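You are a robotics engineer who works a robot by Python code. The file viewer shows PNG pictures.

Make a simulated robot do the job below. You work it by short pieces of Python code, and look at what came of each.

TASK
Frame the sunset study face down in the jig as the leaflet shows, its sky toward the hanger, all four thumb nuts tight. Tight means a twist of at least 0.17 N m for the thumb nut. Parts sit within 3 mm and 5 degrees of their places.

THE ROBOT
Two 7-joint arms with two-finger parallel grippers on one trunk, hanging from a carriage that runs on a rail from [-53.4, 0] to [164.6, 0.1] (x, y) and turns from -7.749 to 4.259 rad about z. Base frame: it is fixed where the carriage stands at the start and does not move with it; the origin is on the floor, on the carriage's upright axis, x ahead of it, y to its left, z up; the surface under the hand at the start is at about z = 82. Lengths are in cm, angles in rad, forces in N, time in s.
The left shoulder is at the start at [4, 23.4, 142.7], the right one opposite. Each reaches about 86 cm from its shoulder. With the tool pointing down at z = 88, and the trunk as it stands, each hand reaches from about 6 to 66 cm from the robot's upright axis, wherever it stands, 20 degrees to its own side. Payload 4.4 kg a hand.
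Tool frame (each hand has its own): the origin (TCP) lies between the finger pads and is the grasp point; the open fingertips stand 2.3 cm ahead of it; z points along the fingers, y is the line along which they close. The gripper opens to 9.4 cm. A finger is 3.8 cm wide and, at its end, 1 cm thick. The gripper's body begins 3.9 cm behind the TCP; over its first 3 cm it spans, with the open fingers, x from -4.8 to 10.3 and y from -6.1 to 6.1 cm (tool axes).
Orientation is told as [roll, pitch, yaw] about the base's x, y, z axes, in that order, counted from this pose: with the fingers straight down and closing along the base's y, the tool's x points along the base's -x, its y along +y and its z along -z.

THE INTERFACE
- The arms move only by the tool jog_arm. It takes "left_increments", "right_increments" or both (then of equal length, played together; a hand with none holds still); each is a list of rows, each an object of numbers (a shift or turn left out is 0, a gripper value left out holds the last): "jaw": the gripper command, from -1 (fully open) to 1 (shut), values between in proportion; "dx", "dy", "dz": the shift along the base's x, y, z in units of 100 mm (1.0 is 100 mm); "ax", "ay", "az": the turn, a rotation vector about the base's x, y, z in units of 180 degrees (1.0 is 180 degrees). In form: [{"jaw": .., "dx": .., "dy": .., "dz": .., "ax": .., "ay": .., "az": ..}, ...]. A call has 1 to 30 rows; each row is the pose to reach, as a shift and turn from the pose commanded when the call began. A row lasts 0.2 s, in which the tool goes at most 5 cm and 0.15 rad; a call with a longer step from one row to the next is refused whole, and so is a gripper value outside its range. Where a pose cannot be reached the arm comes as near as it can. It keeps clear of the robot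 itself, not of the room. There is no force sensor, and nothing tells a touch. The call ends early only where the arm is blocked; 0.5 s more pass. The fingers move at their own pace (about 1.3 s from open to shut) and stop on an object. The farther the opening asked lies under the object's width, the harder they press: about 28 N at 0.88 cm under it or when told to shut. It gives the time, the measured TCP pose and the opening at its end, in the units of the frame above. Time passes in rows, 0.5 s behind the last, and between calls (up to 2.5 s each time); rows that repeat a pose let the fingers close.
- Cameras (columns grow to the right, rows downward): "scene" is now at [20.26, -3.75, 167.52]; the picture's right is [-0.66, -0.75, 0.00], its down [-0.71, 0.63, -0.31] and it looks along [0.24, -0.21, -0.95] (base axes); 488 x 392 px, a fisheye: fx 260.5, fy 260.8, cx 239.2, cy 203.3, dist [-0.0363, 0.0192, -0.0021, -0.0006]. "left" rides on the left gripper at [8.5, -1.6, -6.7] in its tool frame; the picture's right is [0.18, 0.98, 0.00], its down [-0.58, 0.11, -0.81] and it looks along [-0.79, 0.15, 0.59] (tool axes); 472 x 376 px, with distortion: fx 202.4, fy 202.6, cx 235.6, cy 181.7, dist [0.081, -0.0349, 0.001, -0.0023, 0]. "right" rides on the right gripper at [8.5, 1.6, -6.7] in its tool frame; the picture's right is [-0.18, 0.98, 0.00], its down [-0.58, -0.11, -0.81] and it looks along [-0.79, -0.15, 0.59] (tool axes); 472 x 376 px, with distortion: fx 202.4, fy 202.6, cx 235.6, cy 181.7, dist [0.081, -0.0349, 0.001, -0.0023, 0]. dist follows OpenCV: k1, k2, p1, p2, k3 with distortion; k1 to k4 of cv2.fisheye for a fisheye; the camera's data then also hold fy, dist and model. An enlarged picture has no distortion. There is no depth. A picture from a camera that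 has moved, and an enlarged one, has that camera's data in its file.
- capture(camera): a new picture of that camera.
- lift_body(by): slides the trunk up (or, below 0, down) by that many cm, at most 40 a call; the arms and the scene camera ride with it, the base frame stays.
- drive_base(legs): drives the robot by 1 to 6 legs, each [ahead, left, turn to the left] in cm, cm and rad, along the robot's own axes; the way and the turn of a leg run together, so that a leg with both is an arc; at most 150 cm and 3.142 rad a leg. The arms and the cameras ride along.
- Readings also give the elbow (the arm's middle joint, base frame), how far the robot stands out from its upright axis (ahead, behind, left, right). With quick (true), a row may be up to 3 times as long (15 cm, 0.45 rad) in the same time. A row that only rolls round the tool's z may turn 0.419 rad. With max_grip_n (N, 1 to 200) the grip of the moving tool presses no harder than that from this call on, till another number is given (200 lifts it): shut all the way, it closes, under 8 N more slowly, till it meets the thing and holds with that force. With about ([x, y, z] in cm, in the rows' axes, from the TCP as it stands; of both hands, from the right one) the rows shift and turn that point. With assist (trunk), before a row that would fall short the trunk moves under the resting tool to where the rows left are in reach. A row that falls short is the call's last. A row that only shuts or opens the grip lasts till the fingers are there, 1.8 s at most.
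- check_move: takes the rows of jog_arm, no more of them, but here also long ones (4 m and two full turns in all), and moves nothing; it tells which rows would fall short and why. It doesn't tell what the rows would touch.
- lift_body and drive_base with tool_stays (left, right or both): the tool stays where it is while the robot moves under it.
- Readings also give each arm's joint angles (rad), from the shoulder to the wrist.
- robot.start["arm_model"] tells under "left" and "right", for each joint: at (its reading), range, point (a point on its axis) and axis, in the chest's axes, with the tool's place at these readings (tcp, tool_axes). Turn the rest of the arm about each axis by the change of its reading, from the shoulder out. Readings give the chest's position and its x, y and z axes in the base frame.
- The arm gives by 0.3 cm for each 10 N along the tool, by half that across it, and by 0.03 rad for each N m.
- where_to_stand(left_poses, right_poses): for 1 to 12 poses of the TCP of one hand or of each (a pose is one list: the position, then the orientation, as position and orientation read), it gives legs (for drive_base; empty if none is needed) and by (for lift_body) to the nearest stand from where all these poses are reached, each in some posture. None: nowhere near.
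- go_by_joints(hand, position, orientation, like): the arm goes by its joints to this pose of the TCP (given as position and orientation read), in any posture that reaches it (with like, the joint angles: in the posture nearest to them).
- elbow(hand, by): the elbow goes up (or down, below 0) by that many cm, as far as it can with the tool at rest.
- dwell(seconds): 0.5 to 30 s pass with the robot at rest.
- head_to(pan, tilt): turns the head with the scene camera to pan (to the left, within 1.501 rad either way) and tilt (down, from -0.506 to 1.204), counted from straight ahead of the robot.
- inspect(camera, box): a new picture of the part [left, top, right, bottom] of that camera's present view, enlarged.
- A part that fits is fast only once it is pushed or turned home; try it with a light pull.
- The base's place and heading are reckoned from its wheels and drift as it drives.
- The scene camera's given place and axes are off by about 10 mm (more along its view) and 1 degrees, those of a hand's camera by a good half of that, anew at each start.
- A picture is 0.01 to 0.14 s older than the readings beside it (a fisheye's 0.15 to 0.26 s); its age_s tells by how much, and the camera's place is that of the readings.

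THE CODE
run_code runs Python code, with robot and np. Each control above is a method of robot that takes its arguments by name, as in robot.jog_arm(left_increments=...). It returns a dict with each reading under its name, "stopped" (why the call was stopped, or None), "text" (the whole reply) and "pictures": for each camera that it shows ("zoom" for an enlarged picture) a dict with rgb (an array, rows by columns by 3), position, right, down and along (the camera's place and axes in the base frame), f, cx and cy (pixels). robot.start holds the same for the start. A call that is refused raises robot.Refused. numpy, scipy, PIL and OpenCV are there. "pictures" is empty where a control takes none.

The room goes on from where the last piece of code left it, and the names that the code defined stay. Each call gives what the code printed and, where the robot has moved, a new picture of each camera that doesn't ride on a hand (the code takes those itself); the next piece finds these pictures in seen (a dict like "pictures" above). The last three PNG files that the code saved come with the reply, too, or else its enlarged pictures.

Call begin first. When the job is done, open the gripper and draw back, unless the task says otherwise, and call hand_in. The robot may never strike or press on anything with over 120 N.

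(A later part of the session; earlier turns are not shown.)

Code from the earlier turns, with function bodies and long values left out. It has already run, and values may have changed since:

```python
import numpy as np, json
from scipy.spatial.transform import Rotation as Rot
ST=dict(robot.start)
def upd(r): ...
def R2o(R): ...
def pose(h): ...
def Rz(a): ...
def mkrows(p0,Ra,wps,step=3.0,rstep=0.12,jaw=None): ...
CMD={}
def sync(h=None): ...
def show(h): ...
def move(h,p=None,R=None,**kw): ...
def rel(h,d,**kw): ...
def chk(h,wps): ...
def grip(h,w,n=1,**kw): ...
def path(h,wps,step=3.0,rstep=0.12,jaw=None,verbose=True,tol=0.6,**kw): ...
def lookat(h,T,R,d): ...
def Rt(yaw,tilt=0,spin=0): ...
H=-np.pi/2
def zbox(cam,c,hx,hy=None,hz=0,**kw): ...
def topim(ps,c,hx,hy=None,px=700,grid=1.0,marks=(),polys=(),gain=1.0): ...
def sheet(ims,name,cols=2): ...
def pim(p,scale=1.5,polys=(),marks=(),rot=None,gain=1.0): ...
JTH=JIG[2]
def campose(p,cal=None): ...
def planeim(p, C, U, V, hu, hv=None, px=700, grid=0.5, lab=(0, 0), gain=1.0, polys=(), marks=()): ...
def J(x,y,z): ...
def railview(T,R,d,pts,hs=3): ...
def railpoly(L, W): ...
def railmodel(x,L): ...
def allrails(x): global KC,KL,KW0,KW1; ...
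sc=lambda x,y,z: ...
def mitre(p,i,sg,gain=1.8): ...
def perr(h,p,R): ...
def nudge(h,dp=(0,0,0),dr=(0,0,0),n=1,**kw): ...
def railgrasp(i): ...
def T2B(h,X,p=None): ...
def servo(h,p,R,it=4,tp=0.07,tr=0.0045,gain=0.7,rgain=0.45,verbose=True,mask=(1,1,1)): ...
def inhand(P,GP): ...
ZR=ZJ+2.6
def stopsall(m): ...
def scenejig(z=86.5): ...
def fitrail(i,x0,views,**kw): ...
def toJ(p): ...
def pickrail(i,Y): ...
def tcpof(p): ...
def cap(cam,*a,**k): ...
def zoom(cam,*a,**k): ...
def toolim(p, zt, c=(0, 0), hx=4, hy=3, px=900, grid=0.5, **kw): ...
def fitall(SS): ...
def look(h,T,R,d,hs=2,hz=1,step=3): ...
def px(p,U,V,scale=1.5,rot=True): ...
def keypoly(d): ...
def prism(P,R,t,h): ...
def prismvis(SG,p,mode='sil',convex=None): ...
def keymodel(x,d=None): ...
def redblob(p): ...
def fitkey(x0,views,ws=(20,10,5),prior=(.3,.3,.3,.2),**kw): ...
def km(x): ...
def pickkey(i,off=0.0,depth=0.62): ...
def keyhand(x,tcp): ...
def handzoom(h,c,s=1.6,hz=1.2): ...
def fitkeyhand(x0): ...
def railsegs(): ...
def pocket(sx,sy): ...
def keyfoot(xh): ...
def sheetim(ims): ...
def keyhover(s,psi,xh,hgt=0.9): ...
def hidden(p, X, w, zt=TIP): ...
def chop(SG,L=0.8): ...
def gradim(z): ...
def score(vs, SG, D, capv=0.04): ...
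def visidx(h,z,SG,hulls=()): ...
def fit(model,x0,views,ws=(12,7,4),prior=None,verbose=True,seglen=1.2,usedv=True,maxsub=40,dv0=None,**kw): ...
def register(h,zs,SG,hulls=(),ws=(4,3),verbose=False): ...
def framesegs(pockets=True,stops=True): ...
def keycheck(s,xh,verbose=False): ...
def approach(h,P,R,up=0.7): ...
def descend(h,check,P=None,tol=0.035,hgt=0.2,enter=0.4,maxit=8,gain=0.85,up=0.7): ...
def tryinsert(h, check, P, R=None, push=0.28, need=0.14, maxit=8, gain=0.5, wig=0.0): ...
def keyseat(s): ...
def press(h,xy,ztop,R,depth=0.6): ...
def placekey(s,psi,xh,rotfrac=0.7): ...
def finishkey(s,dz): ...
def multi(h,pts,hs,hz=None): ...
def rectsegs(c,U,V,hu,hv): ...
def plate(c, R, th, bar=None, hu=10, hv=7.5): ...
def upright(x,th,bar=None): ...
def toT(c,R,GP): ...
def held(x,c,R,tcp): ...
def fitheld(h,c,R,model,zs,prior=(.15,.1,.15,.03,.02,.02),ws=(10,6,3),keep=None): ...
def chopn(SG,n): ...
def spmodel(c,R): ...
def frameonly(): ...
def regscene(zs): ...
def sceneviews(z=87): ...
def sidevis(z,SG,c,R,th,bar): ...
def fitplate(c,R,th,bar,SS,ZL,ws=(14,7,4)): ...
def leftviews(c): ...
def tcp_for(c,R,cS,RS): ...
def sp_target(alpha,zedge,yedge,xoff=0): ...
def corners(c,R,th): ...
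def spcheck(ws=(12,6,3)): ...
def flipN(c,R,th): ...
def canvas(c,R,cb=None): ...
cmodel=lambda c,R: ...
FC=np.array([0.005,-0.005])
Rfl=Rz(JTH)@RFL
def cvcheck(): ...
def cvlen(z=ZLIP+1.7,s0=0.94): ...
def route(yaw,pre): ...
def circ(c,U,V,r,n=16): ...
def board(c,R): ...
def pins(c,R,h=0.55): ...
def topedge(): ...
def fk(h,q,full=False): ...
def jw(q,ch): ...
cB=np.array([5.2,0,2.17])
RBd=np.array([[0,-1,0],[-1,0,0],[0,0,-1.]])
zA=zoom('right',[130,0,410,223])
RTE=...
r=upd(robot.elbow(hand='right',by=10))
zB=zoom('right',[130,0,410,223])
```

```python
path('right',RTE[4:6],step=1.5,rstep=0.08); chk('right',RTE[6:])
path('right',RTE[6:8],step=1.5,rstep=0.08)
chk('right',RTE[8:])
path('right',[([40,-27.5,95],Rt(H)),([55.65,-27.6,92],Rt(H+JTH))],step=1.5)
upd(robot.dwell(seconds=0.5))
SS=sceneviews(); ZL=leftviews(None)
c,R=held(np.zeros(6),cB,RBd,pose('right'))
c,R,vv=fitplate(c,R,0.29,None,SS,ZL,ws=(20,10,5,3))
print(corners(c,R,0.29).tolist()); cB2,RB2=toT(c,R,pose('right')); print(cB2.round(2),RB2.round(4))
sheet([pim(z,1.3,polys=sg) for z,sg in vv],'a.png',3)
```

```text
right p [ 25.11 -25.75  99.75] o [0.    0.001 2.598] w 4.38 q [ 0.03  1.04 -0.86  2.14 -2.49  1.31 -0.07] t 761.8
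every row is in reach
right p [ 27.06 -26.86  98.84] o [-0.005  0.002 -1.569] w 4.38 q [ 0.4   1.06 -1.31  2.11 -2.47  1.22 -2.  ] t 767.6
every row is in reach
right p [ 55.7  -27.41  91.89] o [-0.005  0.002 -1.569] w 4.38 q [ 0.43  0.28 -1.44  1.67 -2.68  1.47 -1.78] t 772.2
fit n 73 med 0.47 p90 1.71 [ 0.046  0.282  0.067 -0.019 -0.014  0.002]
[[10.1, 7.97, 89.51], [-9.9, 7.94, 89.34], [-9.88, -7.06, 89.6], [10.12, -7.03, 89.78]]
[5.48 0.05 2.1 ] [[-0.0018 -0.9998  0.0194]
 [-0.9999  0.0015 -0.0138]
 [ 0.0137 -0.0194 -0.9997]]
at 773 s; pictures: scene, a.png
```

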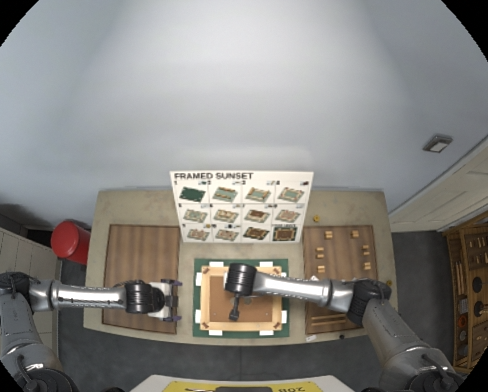

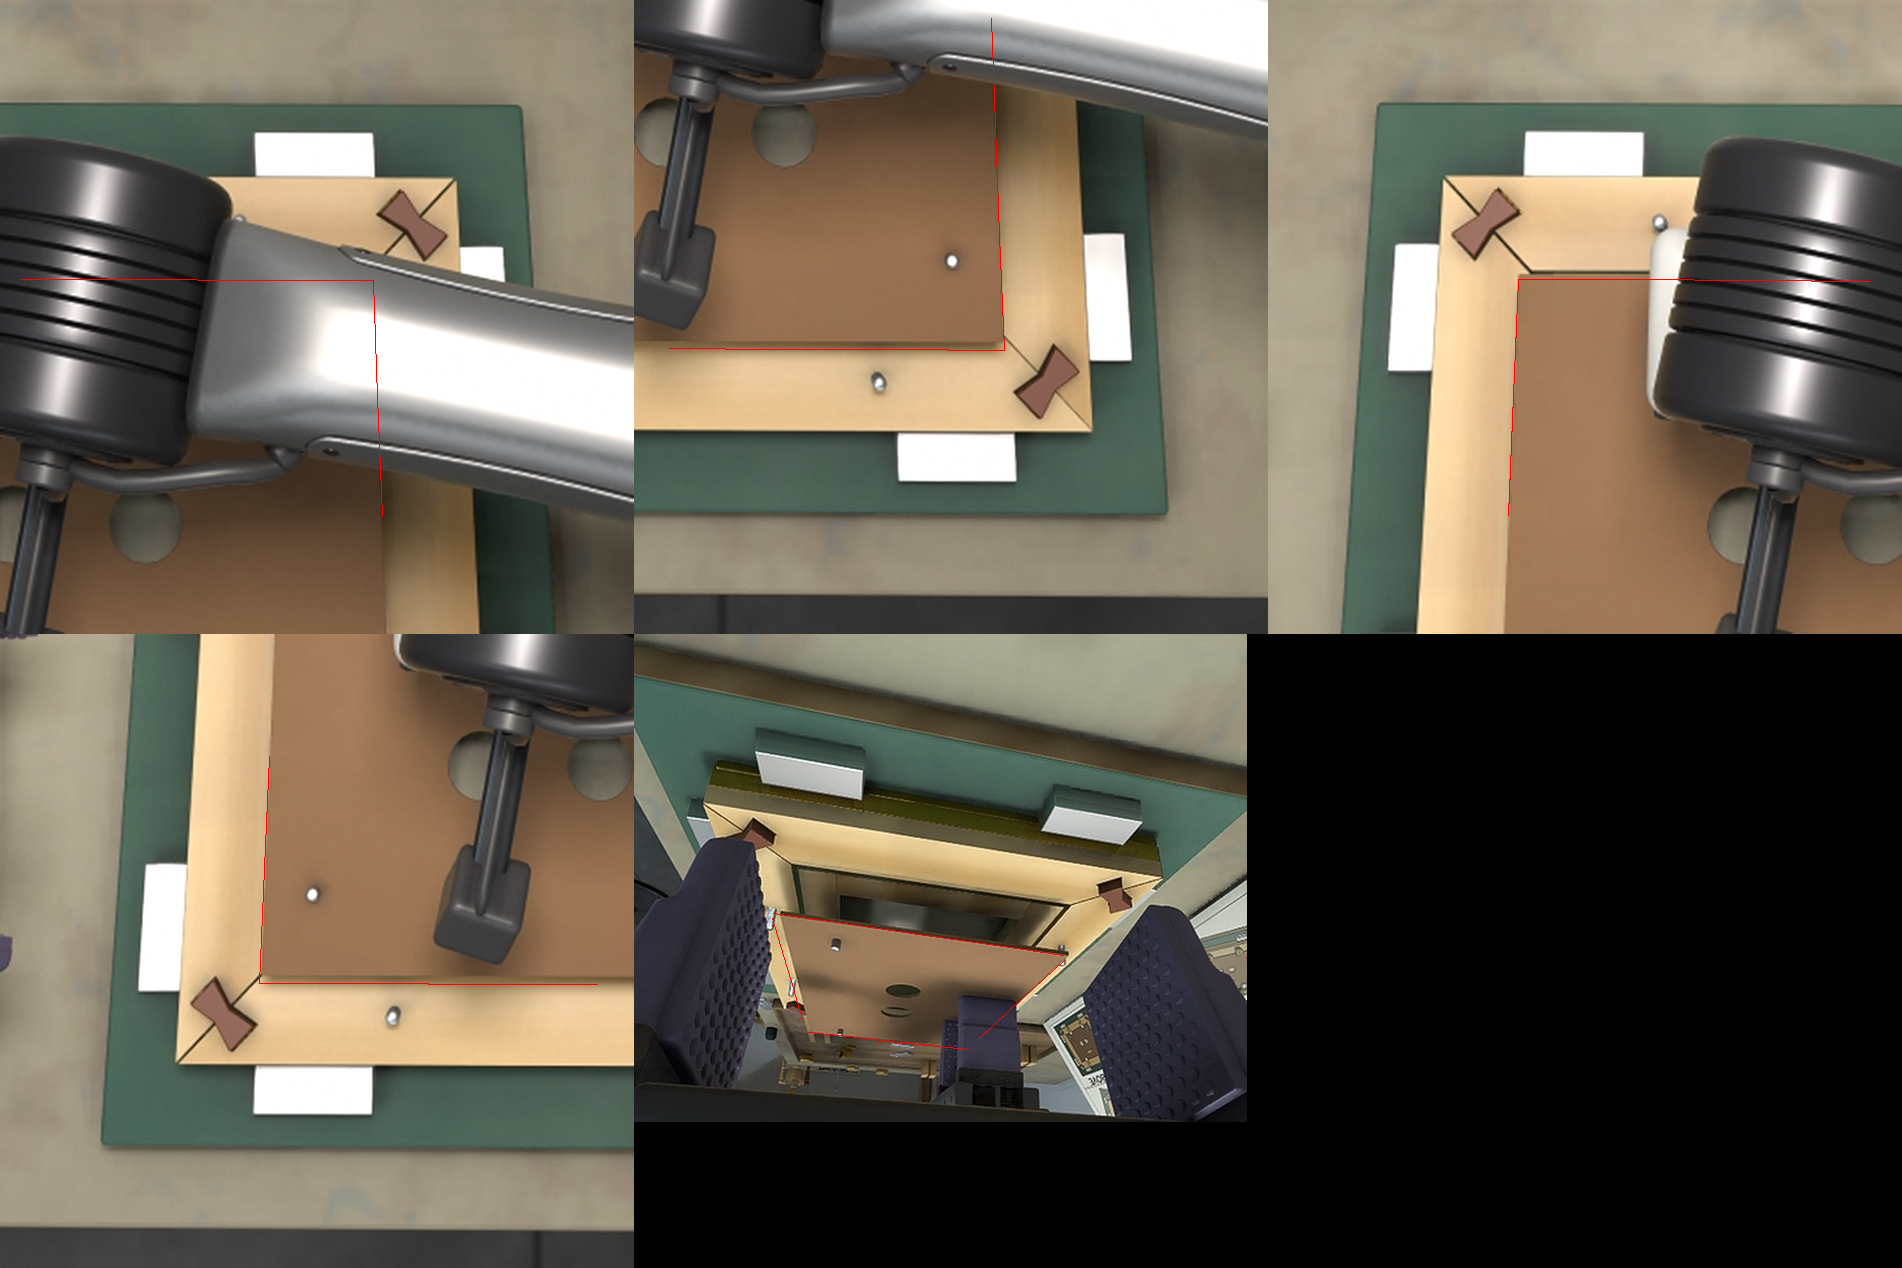

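```python
c,R,vv=fitplate(c+[0,-0.24,0],R,0.29,None,SS,ZL,ws=(6,4,3))
print(corners(c,R,0.29).tolist()); cB2,RB2=toT(c,R,pose('right')); print(cB2.round(2),RB2.round(4))
RB2=Rot.from_rotvec([0,0,0]).as_matrix()@RB2
t,Q=tcp_for(J(*FC,ZR+0.3+0.5),Rfl,cB2,RB2); print(t,R2o(Q))
Qs_=Rot.from_rotvec(Rot.from_matrix(Q@Rt(H+JTH).T).as_rotvec()*[0.8,0.4,1]).as_matrix()@Rt(H+JTH)
t=J(*FC,ZR+0.3+0.5)-Qs_@cB2
move('right',t,Qs_,step=0.8); servo('right',t,Qs_,it=2,gain=0.5)
def bcheck():
    upd(robot.dwell(seconds=0.5)); SS=sceneviews(); ZL=leftviews(None)
    c,R=held(np.zeros(6),cB2,RB2,pose('right')); c,R,vv=fitplate(c,R,0.29,None,SS,ZL,ws=(10,6,3))
    print(corners(c,R,0.29).tolist())
    pim(vv[-1][0],2.5,polys=vv[-1][1],rot=True).save('a.png')
    topim(SS,J(0,0,c[2]),14,11.5,px=1200,grid=0,polys=plate(c,R,0.29)[:4]).save('b.png')
    return c,R
c,R=bcheck()
```

```text
fit n 81 med 0.6 p90 1.6 [-0.003 -0.026 -0.011 -0.004 -0.001 -0.   ]
[[10.1, 7.7, 89.48], [-9.9, 7.68, 89.29], [-9.89, -7.32, 89.61], [10.11, -7.3, 89.8]]
[5.22 0.04 2.11] [[-0.0016 -0.9997  0.0232]
 [-0.9999  0.0012 -0.0146]
 [ 0.0145 -0.0232 -0.9996]]
[ 55.64978828 -27.61736579  89.32219687] [-0.01458272  0.02315818 -1.57004137]
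right p [ 55.62 -27.35  89.22] o [-0.003  0.023 -1.569] w 4.38 q [ 0.42  0.26 -1.44  1.57 -2.66  1.4  -1.8 ] t 773.8
right at [ 55.72 -27.52  89.26] err [-0.09 -0.09  0.09] [-0.0015 -0.0042  0.001 ] bias [-0.11 -0.28  0.17]
fit n 82 med 0.6 p90 1.56 [ 0.029  0.01   0.011 -0.003  0.045  0.001]
[[10.1, 7.58, 86.5], [-9.89, 7.58, 87.34], [-9.88, -7.42, 87.44], [10.1, -7.42, 86.6]]
at 775 s; pictures: scene, a.png, b.png
```

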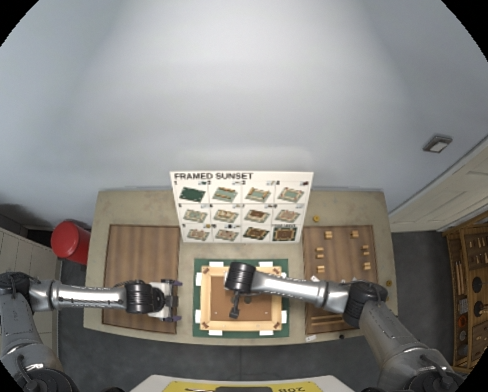

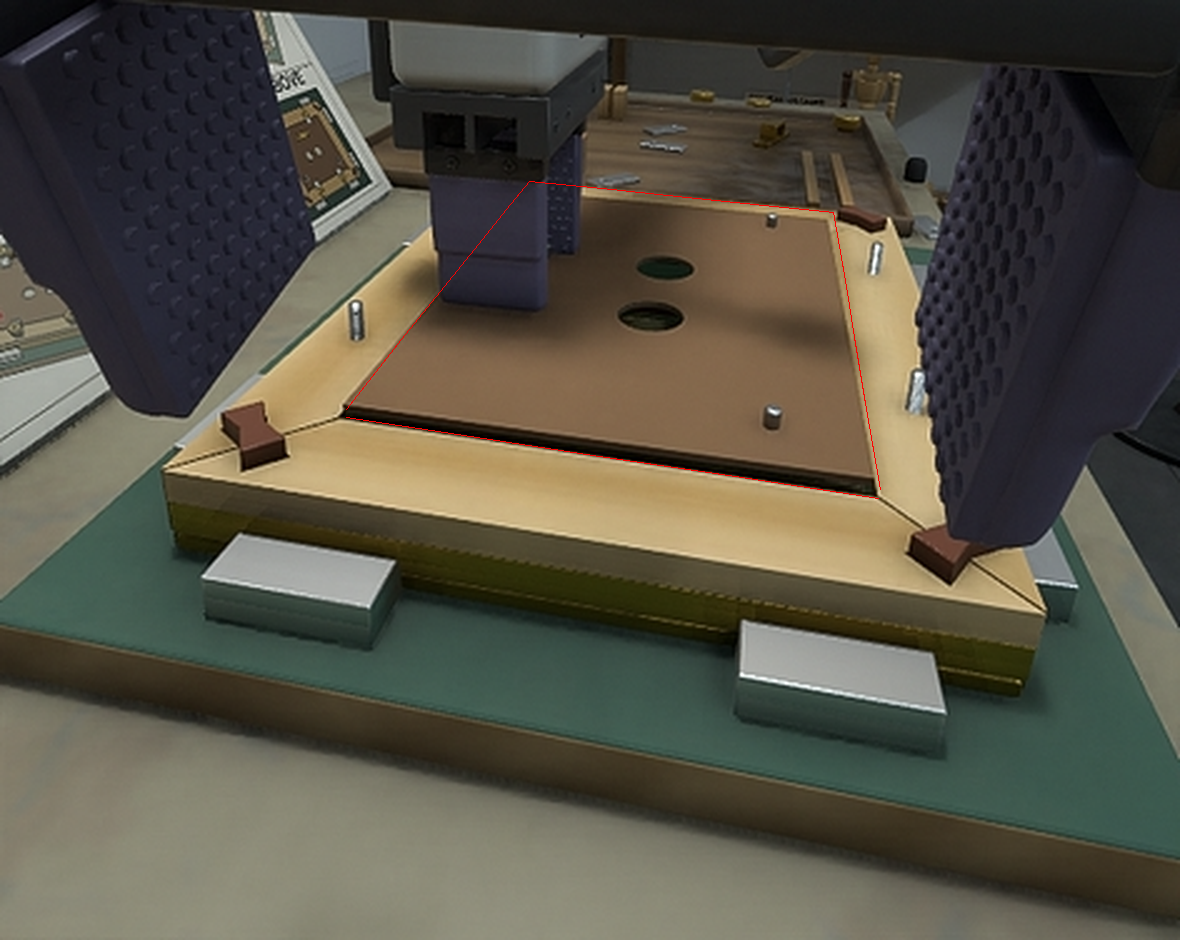

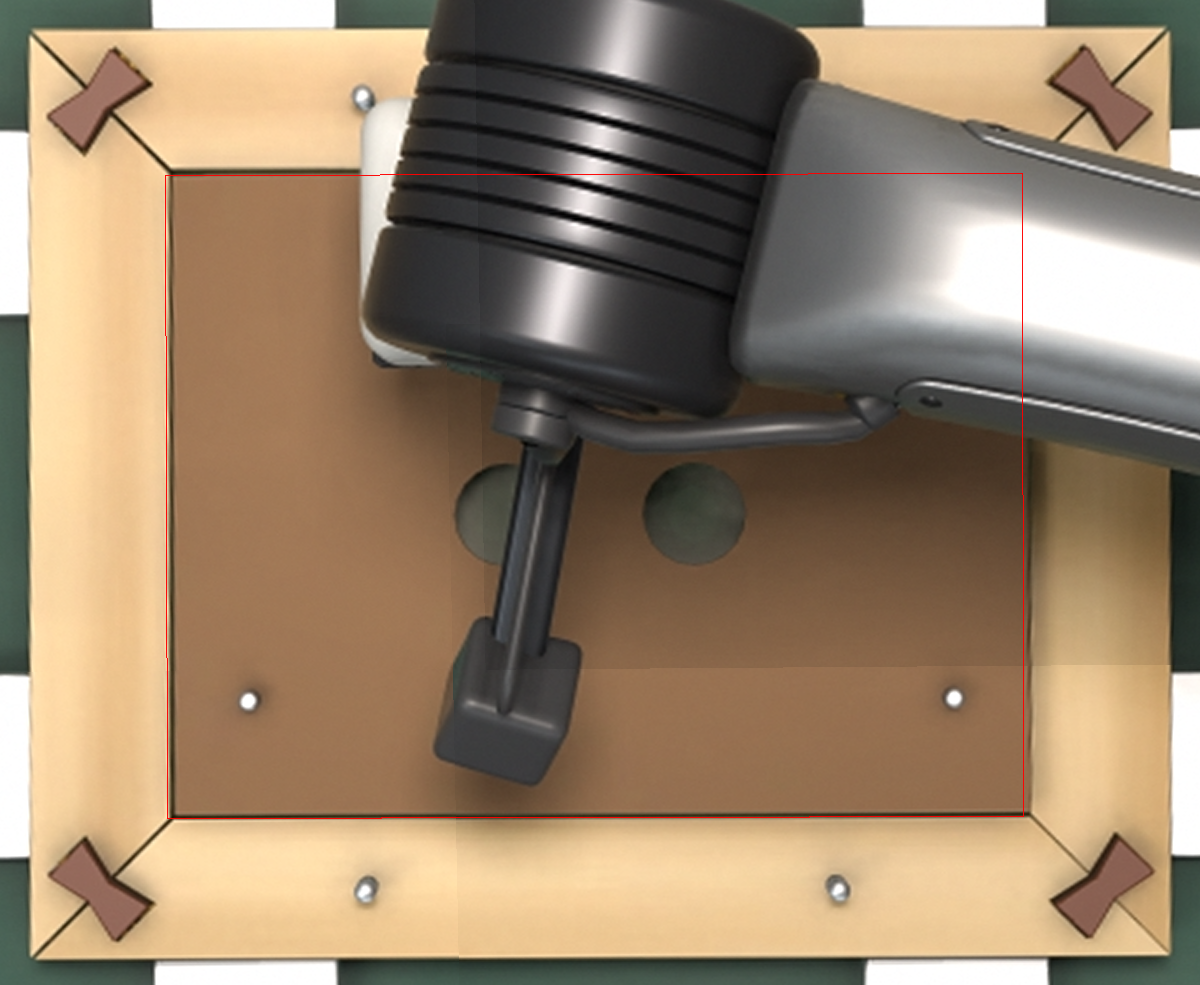

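```python
nudge('right',[0,0,-0.72],n=4); show('right')
grip('right',5.6,n=2)
rel('right',[0,0,6],step=1.5)
path('right',[([30,-27,102],Rt(H))])
SS=sceneviews(); ZL=leftviews(None)
cb_=J(*FC,ZR)
topim(SS,cb_,14,11.5,px=1200,grid=0).save('b.png')
zl=zbox('left',J(5,0,ZR),7,9,0.5); pim(zl,2.7,rot=True).save('a.png')
```

```text
right p [ 55.73 -27.62  88.77] o [-0.004  0.019 -1.568] w 4.38 q [ 0.41  0.26 -1.43  1.55 -2.67  1.38 -1.82] t 776.4
right grip 5.61 None
right p [ 55.57 -27.73  94.56] o [-0.008  0.018 -1.569] w 5.61 q [ 0.44  0.29 -1.4   1.74 -2.64  1.55 -1.77] t 778.7
right p [ 30.32 -27.03 101.91] o [-0.003  0.007 -1.572] w 5.61 q [ 0.43  1.01 -1.29  2.2  -2.45  1.35 -1.94] t 781.0
at 781 s; pictures: scene, b.png, a.png
```

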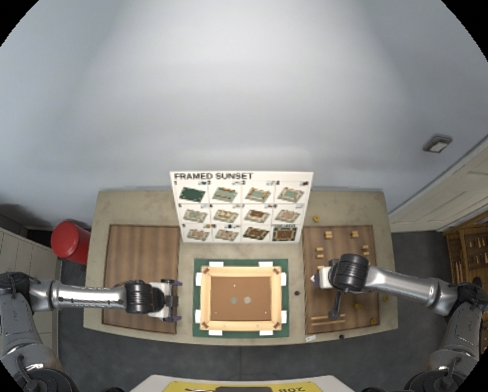

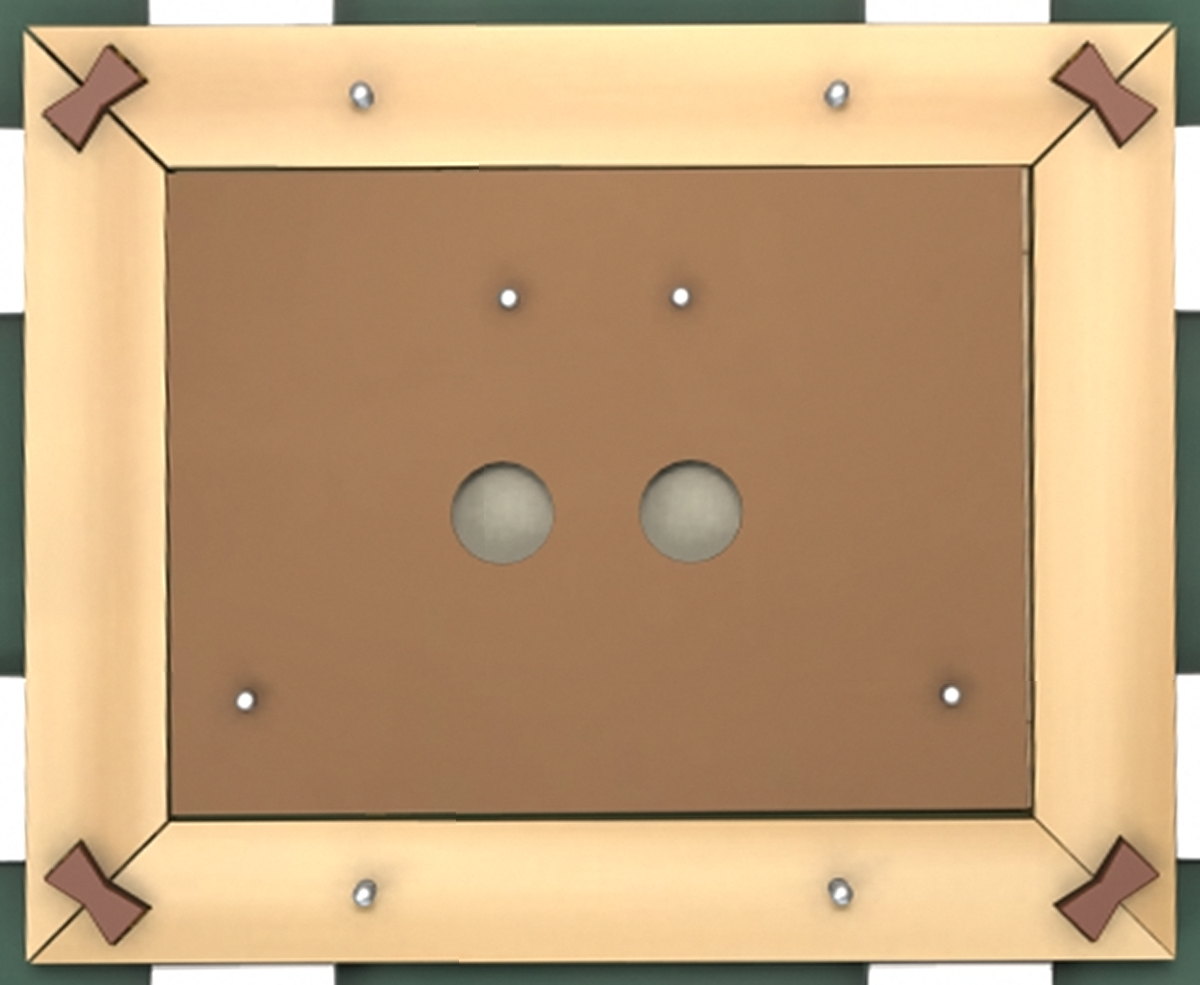

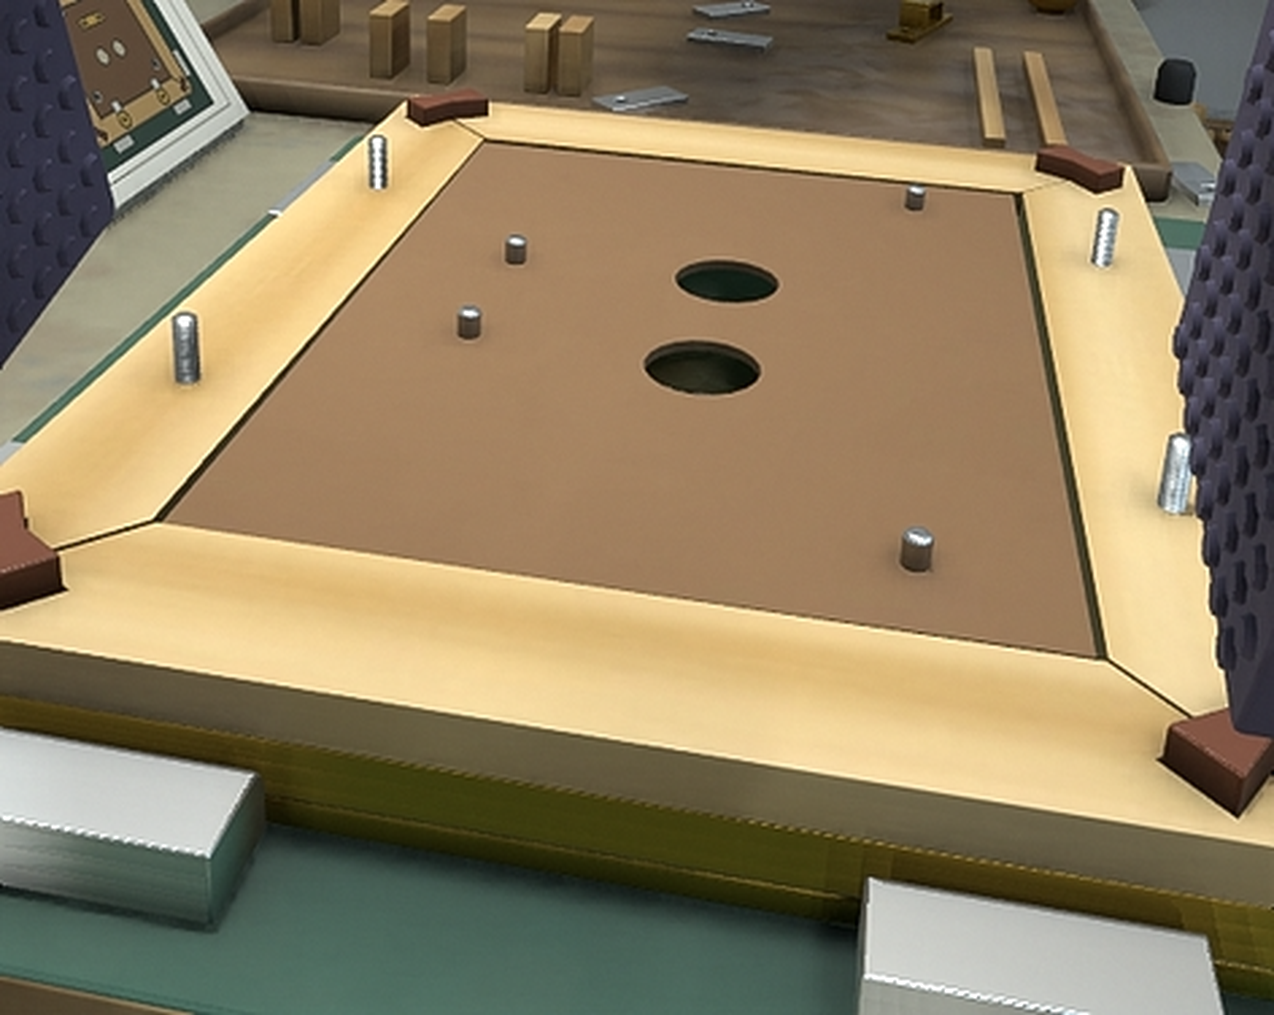

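```python
path('right',[([18,-28,106],Rt(H))],verbose=False)
grip('right',9.42)
try:
    r=upd(robot.go_by_joints(hand='right',position=[16,-26,106],orientation=[0,0,H],like=[0.3,1.3,-1.1,2.25,0.8,-1.15,0.95])); sync('right')
except robot.Refused as ex: print(ex)
show('right')
path('right',[([6,-38,108],Rt(H))])
b=cap('scene'); SM=[zbox('scene',[x,y,83],9.5,8,base=b) for x in (8,27) for y in (-12,-27)]
topim(SM,[18,-19,82.85],21,15,px=1680,grid=2).save('a.png')
```

```text
right grip 9.35 None
right p [ 15.96 -25.94 105.99] o [ 0.001 -0.002 -1.57 ] w 9.35 q [ 0.24  1.41 -1.06  2.2   0.89 -1.06  0.92] t 788.3
right p [  6.1  -38.23 107.88] o [ 0.001 -0.001 -1.568] w 9.35 q [ 0.43  1.33 -0.94  1.78  1.23 -1.15  0.43] t 790.0
at 790 s; pictures: scene, a.png
```

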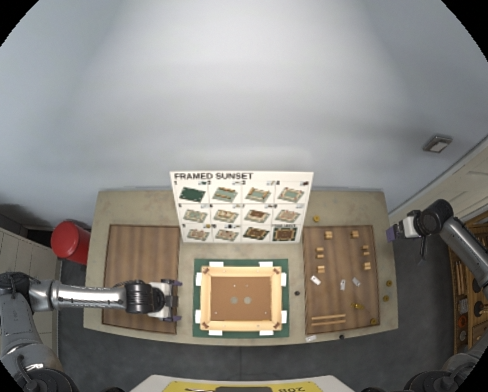

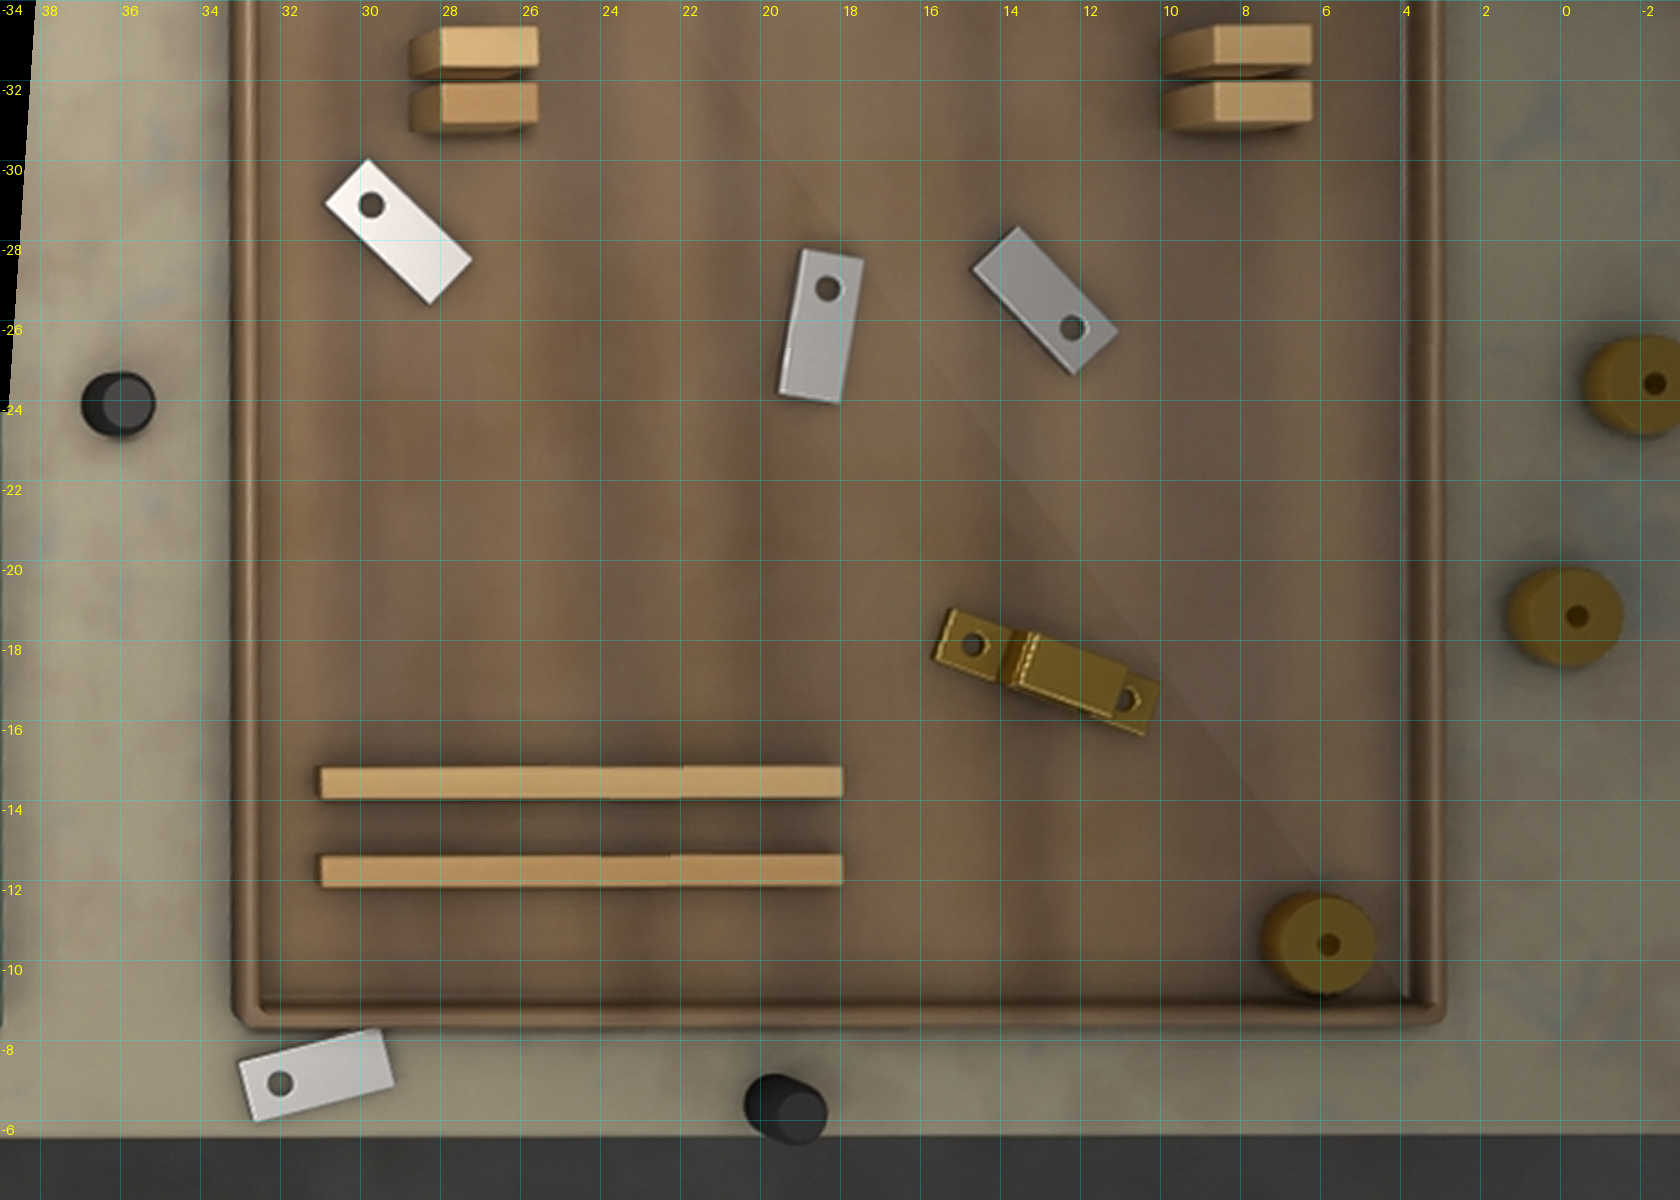

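```python
# tab pose: hole centre (x,y,ztop), angle of the direction from the hole to the long end
TAB0={'A':[29.73,-28.9,82.85,np.arctan2(2.0,-2.0)],'B':[18.3,-26.8,82.85,np.arctan2(3.6,0.6)],'C':[12.22,-25.8,82.85,np.arctan2(-2.6,2.5)],'D':[31.88,-6.85,82.45,np.arctan2(-0.85,-3.5)]}
TD=np.array([0.85,2.8,0.75,0.33,0.25])
def tabmodel(c,R,d=None):
    a,b,w,r,th=TD if d is None else d
    P=np.array([[b,-w],[b,w],[-a,w],[-a,-w]]); return np.concatenate([prism(P,R,np.array(c),th),circ(np.array(c),R[:,0],R[:,1],r,12)])
def tabvis(SG,p): return [k for k in prismvis(SG[:12],p,mode='sil') if k<8]+list(range(12,24))
TV={k:[] for k in TAB0}
def tabviews(names,T,R,d):
    move('right',lookat('right',T,R,d),R,verbose=False); upd(robot.dwell(seconds=0.5)); b=cap('right')
    for k in names:
        t=TAB0[k]; TV[k].append(zbox('right',[t[0]+np.cos(t[3]),t[1]+np.sin(t[3]),t[2]],2.1,2.1,0.2,base=b))
path('right',[([12,-26,104],Rt(H))],verbose=False)
tabviews('BC',[15.5,-26,82.8],Rt(H,0.1),19); tabviews('BC',[15.5,-26,82.8],Rt(-0.2,0.15),20)
tabviews('A',[29,-28,82.8],Rt(-0.2,0.15),19); tabviews('A',[29,-28,82.8],Rt(H,0.1),19)
tabviews('D',[31,-7.1,82.4],Rt(H,0.0),17); tabviews('D',[31,-7.1,82.4],Rt(-0.2,0.15),18)
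sheet([pim(p,1.0,rot=True,polys=tabmodel(TAB0[k][:3],Rz(TAB0[k][3]))) for k in TV for p in TV[k]],'a.png',4)
```

```text
at 807 s; pictures: scene, a.png
```

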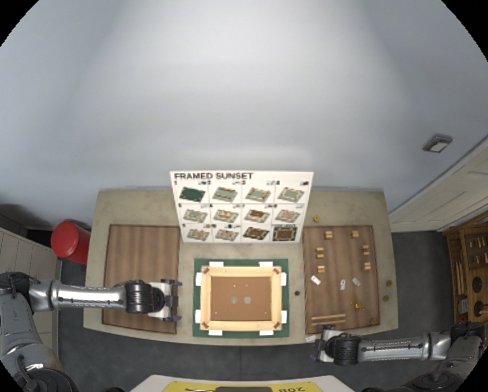

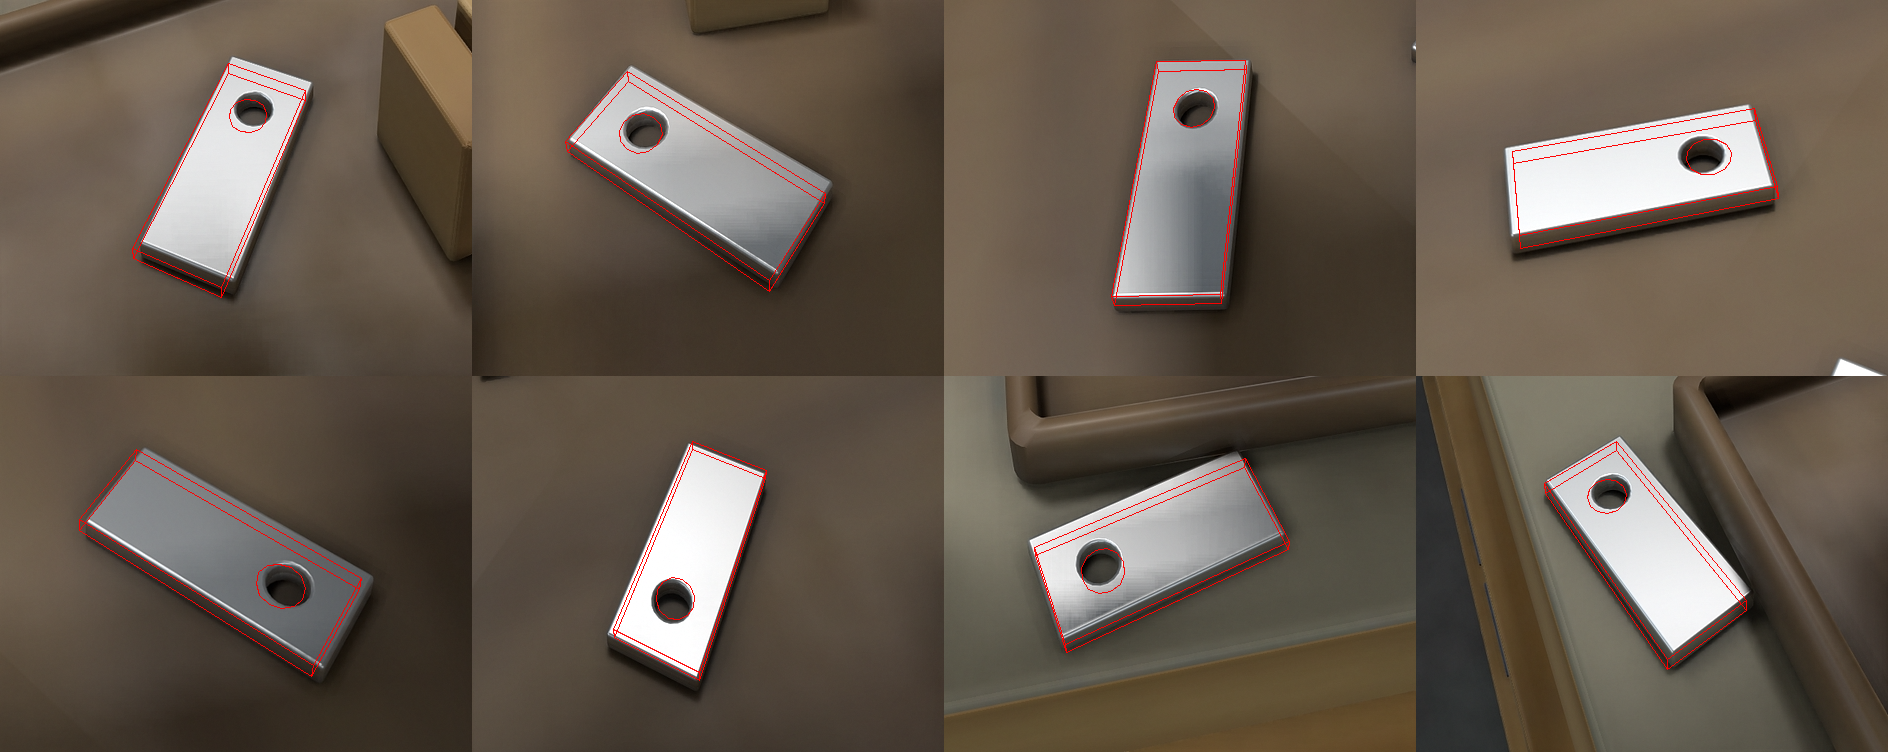

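```python
import inspect as _i
names=['path','move','rel','goyaw','nudge','servo','grip','press','tryinsert','lookat','look','cap','zoom','zbox','zat','handzoom','proj','ray','hit','tri','px','pim','topim','planeim','toolim','sheet','sheetim','fit','prism','prismvis','circ','chop','chopn','visidx','register','framesegs','frameonly','railsegs','sceneviews','leftviews','fitheld','tabmodel','tabvis','Rt','toT','held','tcp_for','J','toJ','chk','pose','sync','show','upd']
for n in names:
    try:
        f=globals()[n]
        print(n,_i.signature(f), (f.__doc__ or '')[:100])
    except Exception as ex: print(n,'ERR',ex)
show('right'); show('left')
print(TV.keys(), TAB0)
```

```text
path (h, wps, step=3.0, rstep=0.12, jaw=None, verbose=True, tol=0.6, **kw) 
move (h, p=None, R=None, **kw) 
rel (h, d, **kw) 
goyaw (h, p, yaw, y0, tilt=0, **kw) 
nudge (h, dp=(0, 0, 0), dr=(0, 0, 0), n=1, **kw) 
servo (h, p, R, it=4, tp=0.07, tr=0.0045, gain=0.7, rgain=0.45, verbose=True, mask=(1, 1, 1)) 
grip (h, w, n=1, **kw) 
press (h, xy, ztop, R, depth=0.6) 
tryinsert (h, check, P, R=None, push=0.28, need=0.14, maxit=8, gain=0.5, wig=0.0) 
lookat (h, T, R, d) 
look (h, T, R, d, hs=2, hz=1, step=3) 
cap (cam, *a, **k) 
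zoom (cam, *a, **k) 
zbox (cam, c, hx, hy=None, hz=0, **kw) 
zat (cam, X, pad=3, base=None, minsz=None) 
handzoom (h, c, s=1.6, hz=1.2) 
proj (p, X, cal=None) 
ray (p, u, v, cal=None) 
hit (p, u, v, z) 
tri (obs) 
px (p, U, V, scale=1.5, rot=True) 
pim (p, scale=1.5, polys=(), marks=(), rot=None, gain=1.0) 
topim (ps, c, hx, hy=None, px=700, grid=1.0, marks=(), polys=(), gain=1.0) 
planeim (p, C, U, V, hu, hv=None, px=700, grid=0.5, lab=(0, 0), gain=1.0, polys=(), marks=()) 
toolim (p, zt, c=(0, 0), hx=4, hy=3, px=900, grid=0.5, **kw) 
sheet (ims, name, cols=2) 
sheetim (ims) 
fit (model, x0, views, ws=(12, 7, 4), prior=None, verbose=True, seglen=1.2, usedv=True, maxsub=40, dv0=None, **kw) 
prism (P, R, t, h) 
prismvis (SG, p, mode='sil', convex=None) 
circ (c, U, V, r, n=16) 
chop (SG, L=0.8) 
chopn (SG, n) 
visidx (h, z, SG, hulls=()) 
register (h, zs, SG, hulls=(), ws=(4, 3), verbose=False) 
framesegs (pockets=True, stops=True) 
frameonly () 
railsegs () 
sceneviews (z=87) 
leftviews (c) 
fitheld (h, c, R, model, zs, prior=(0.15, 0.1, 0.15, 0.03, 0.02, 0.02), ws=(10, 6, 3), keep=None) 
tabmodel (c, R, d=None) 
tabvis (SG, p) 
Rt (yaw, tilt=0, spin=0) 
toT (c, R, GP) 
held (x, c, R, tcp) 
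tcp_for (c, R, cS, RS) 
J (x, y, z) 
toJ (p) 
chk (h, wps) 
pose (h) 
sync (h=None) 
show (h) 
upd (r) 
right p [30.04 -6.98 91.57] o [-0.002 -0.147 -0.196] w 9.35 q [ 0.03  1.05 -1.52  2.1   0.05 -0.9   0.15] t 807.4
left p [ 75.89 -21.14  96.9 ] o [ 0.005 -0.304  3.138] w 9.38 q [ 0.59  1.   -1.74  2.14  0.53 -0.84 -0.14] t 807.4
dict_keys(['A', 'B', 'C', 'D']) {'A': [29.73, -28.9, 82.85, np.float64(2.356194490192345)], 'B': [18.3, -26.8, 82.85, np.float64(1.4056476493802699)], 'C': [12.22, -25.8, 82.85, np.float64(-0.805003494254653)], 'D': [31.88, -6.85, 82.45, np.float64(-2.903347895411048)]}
at 807 s; pictures: none, as the robot has not moved
```

```python
p=cap('scene')
ims=[]
for k in 'ABCD':
    for v in TV[k]:
        ims.append(pim(v,0.8))
sheet(ims,'tv.png',4)
pim(p,2).save('sc.png')
print([ (v['rgb'].shape, list(v.keys())) for v in TV['A']])
```

```text
[((376, 472, 3), ['position', 'right', 'down', 'along', 'f', 'cx', 'cy', 'age_s', 'rgb', 'cam', 'tcp']), ((376, 472, 3), ['position', 'right', 'down', 'along', 'f', 'cx', 'cy', 'age_s', 'rgb', 'cam', 'tcp'])]
at 807 s; pictures: tv.png, sc.png
```

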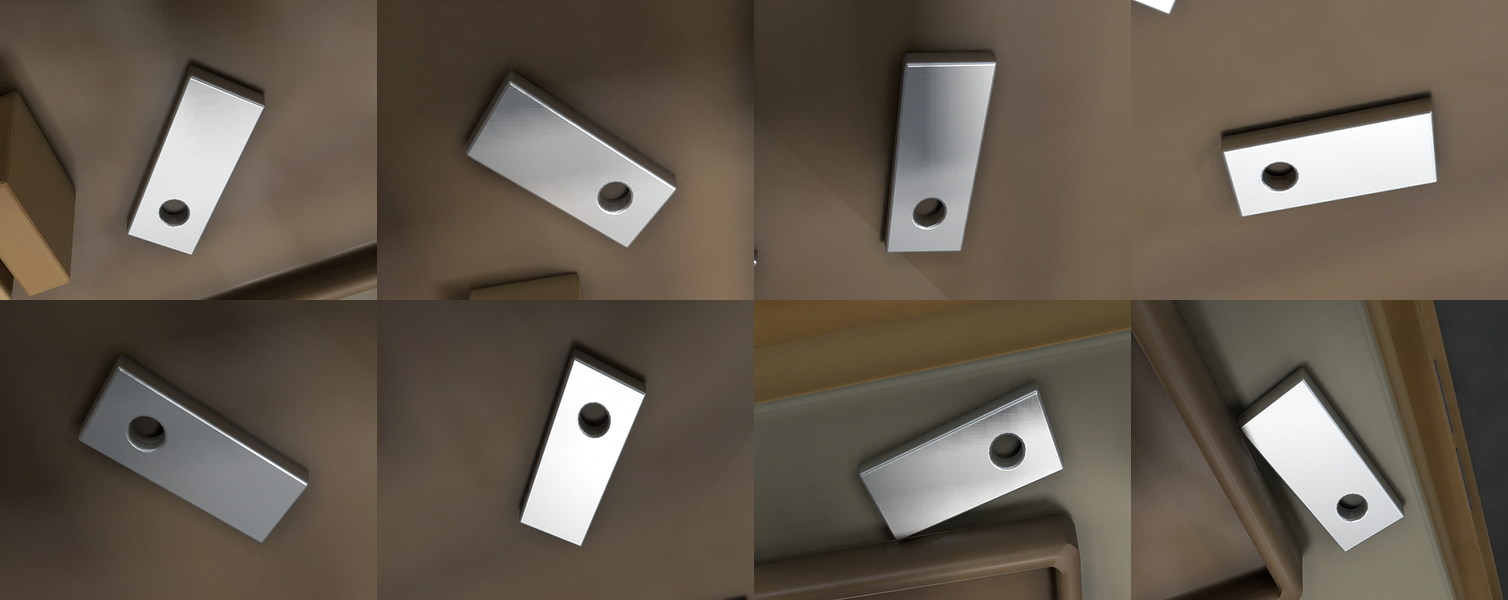

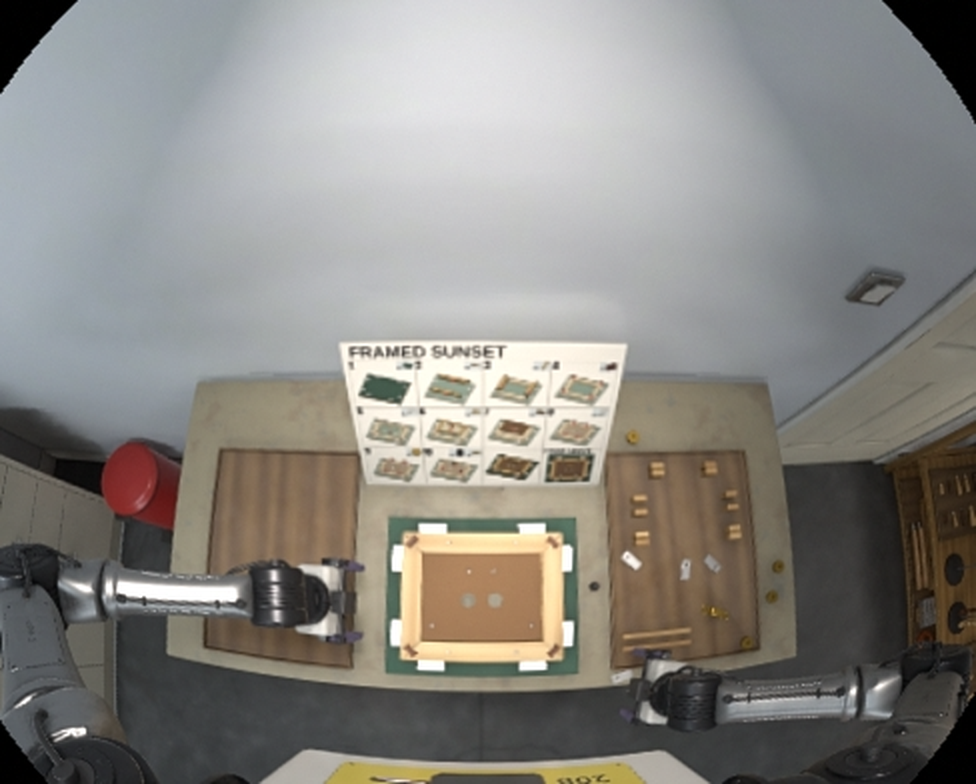

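```python
z1=zoom('scene',[180,220,250,246]); z2=zoom('scene',[240,218,306,246]); z3=zoom('scene',[268,198,310,226])
sheet([pim(z,1.6,rot=False) for z in (z1,z2,z3)],'lf.png',2)
```

```text
at 807 s; pictures: lf.png
```

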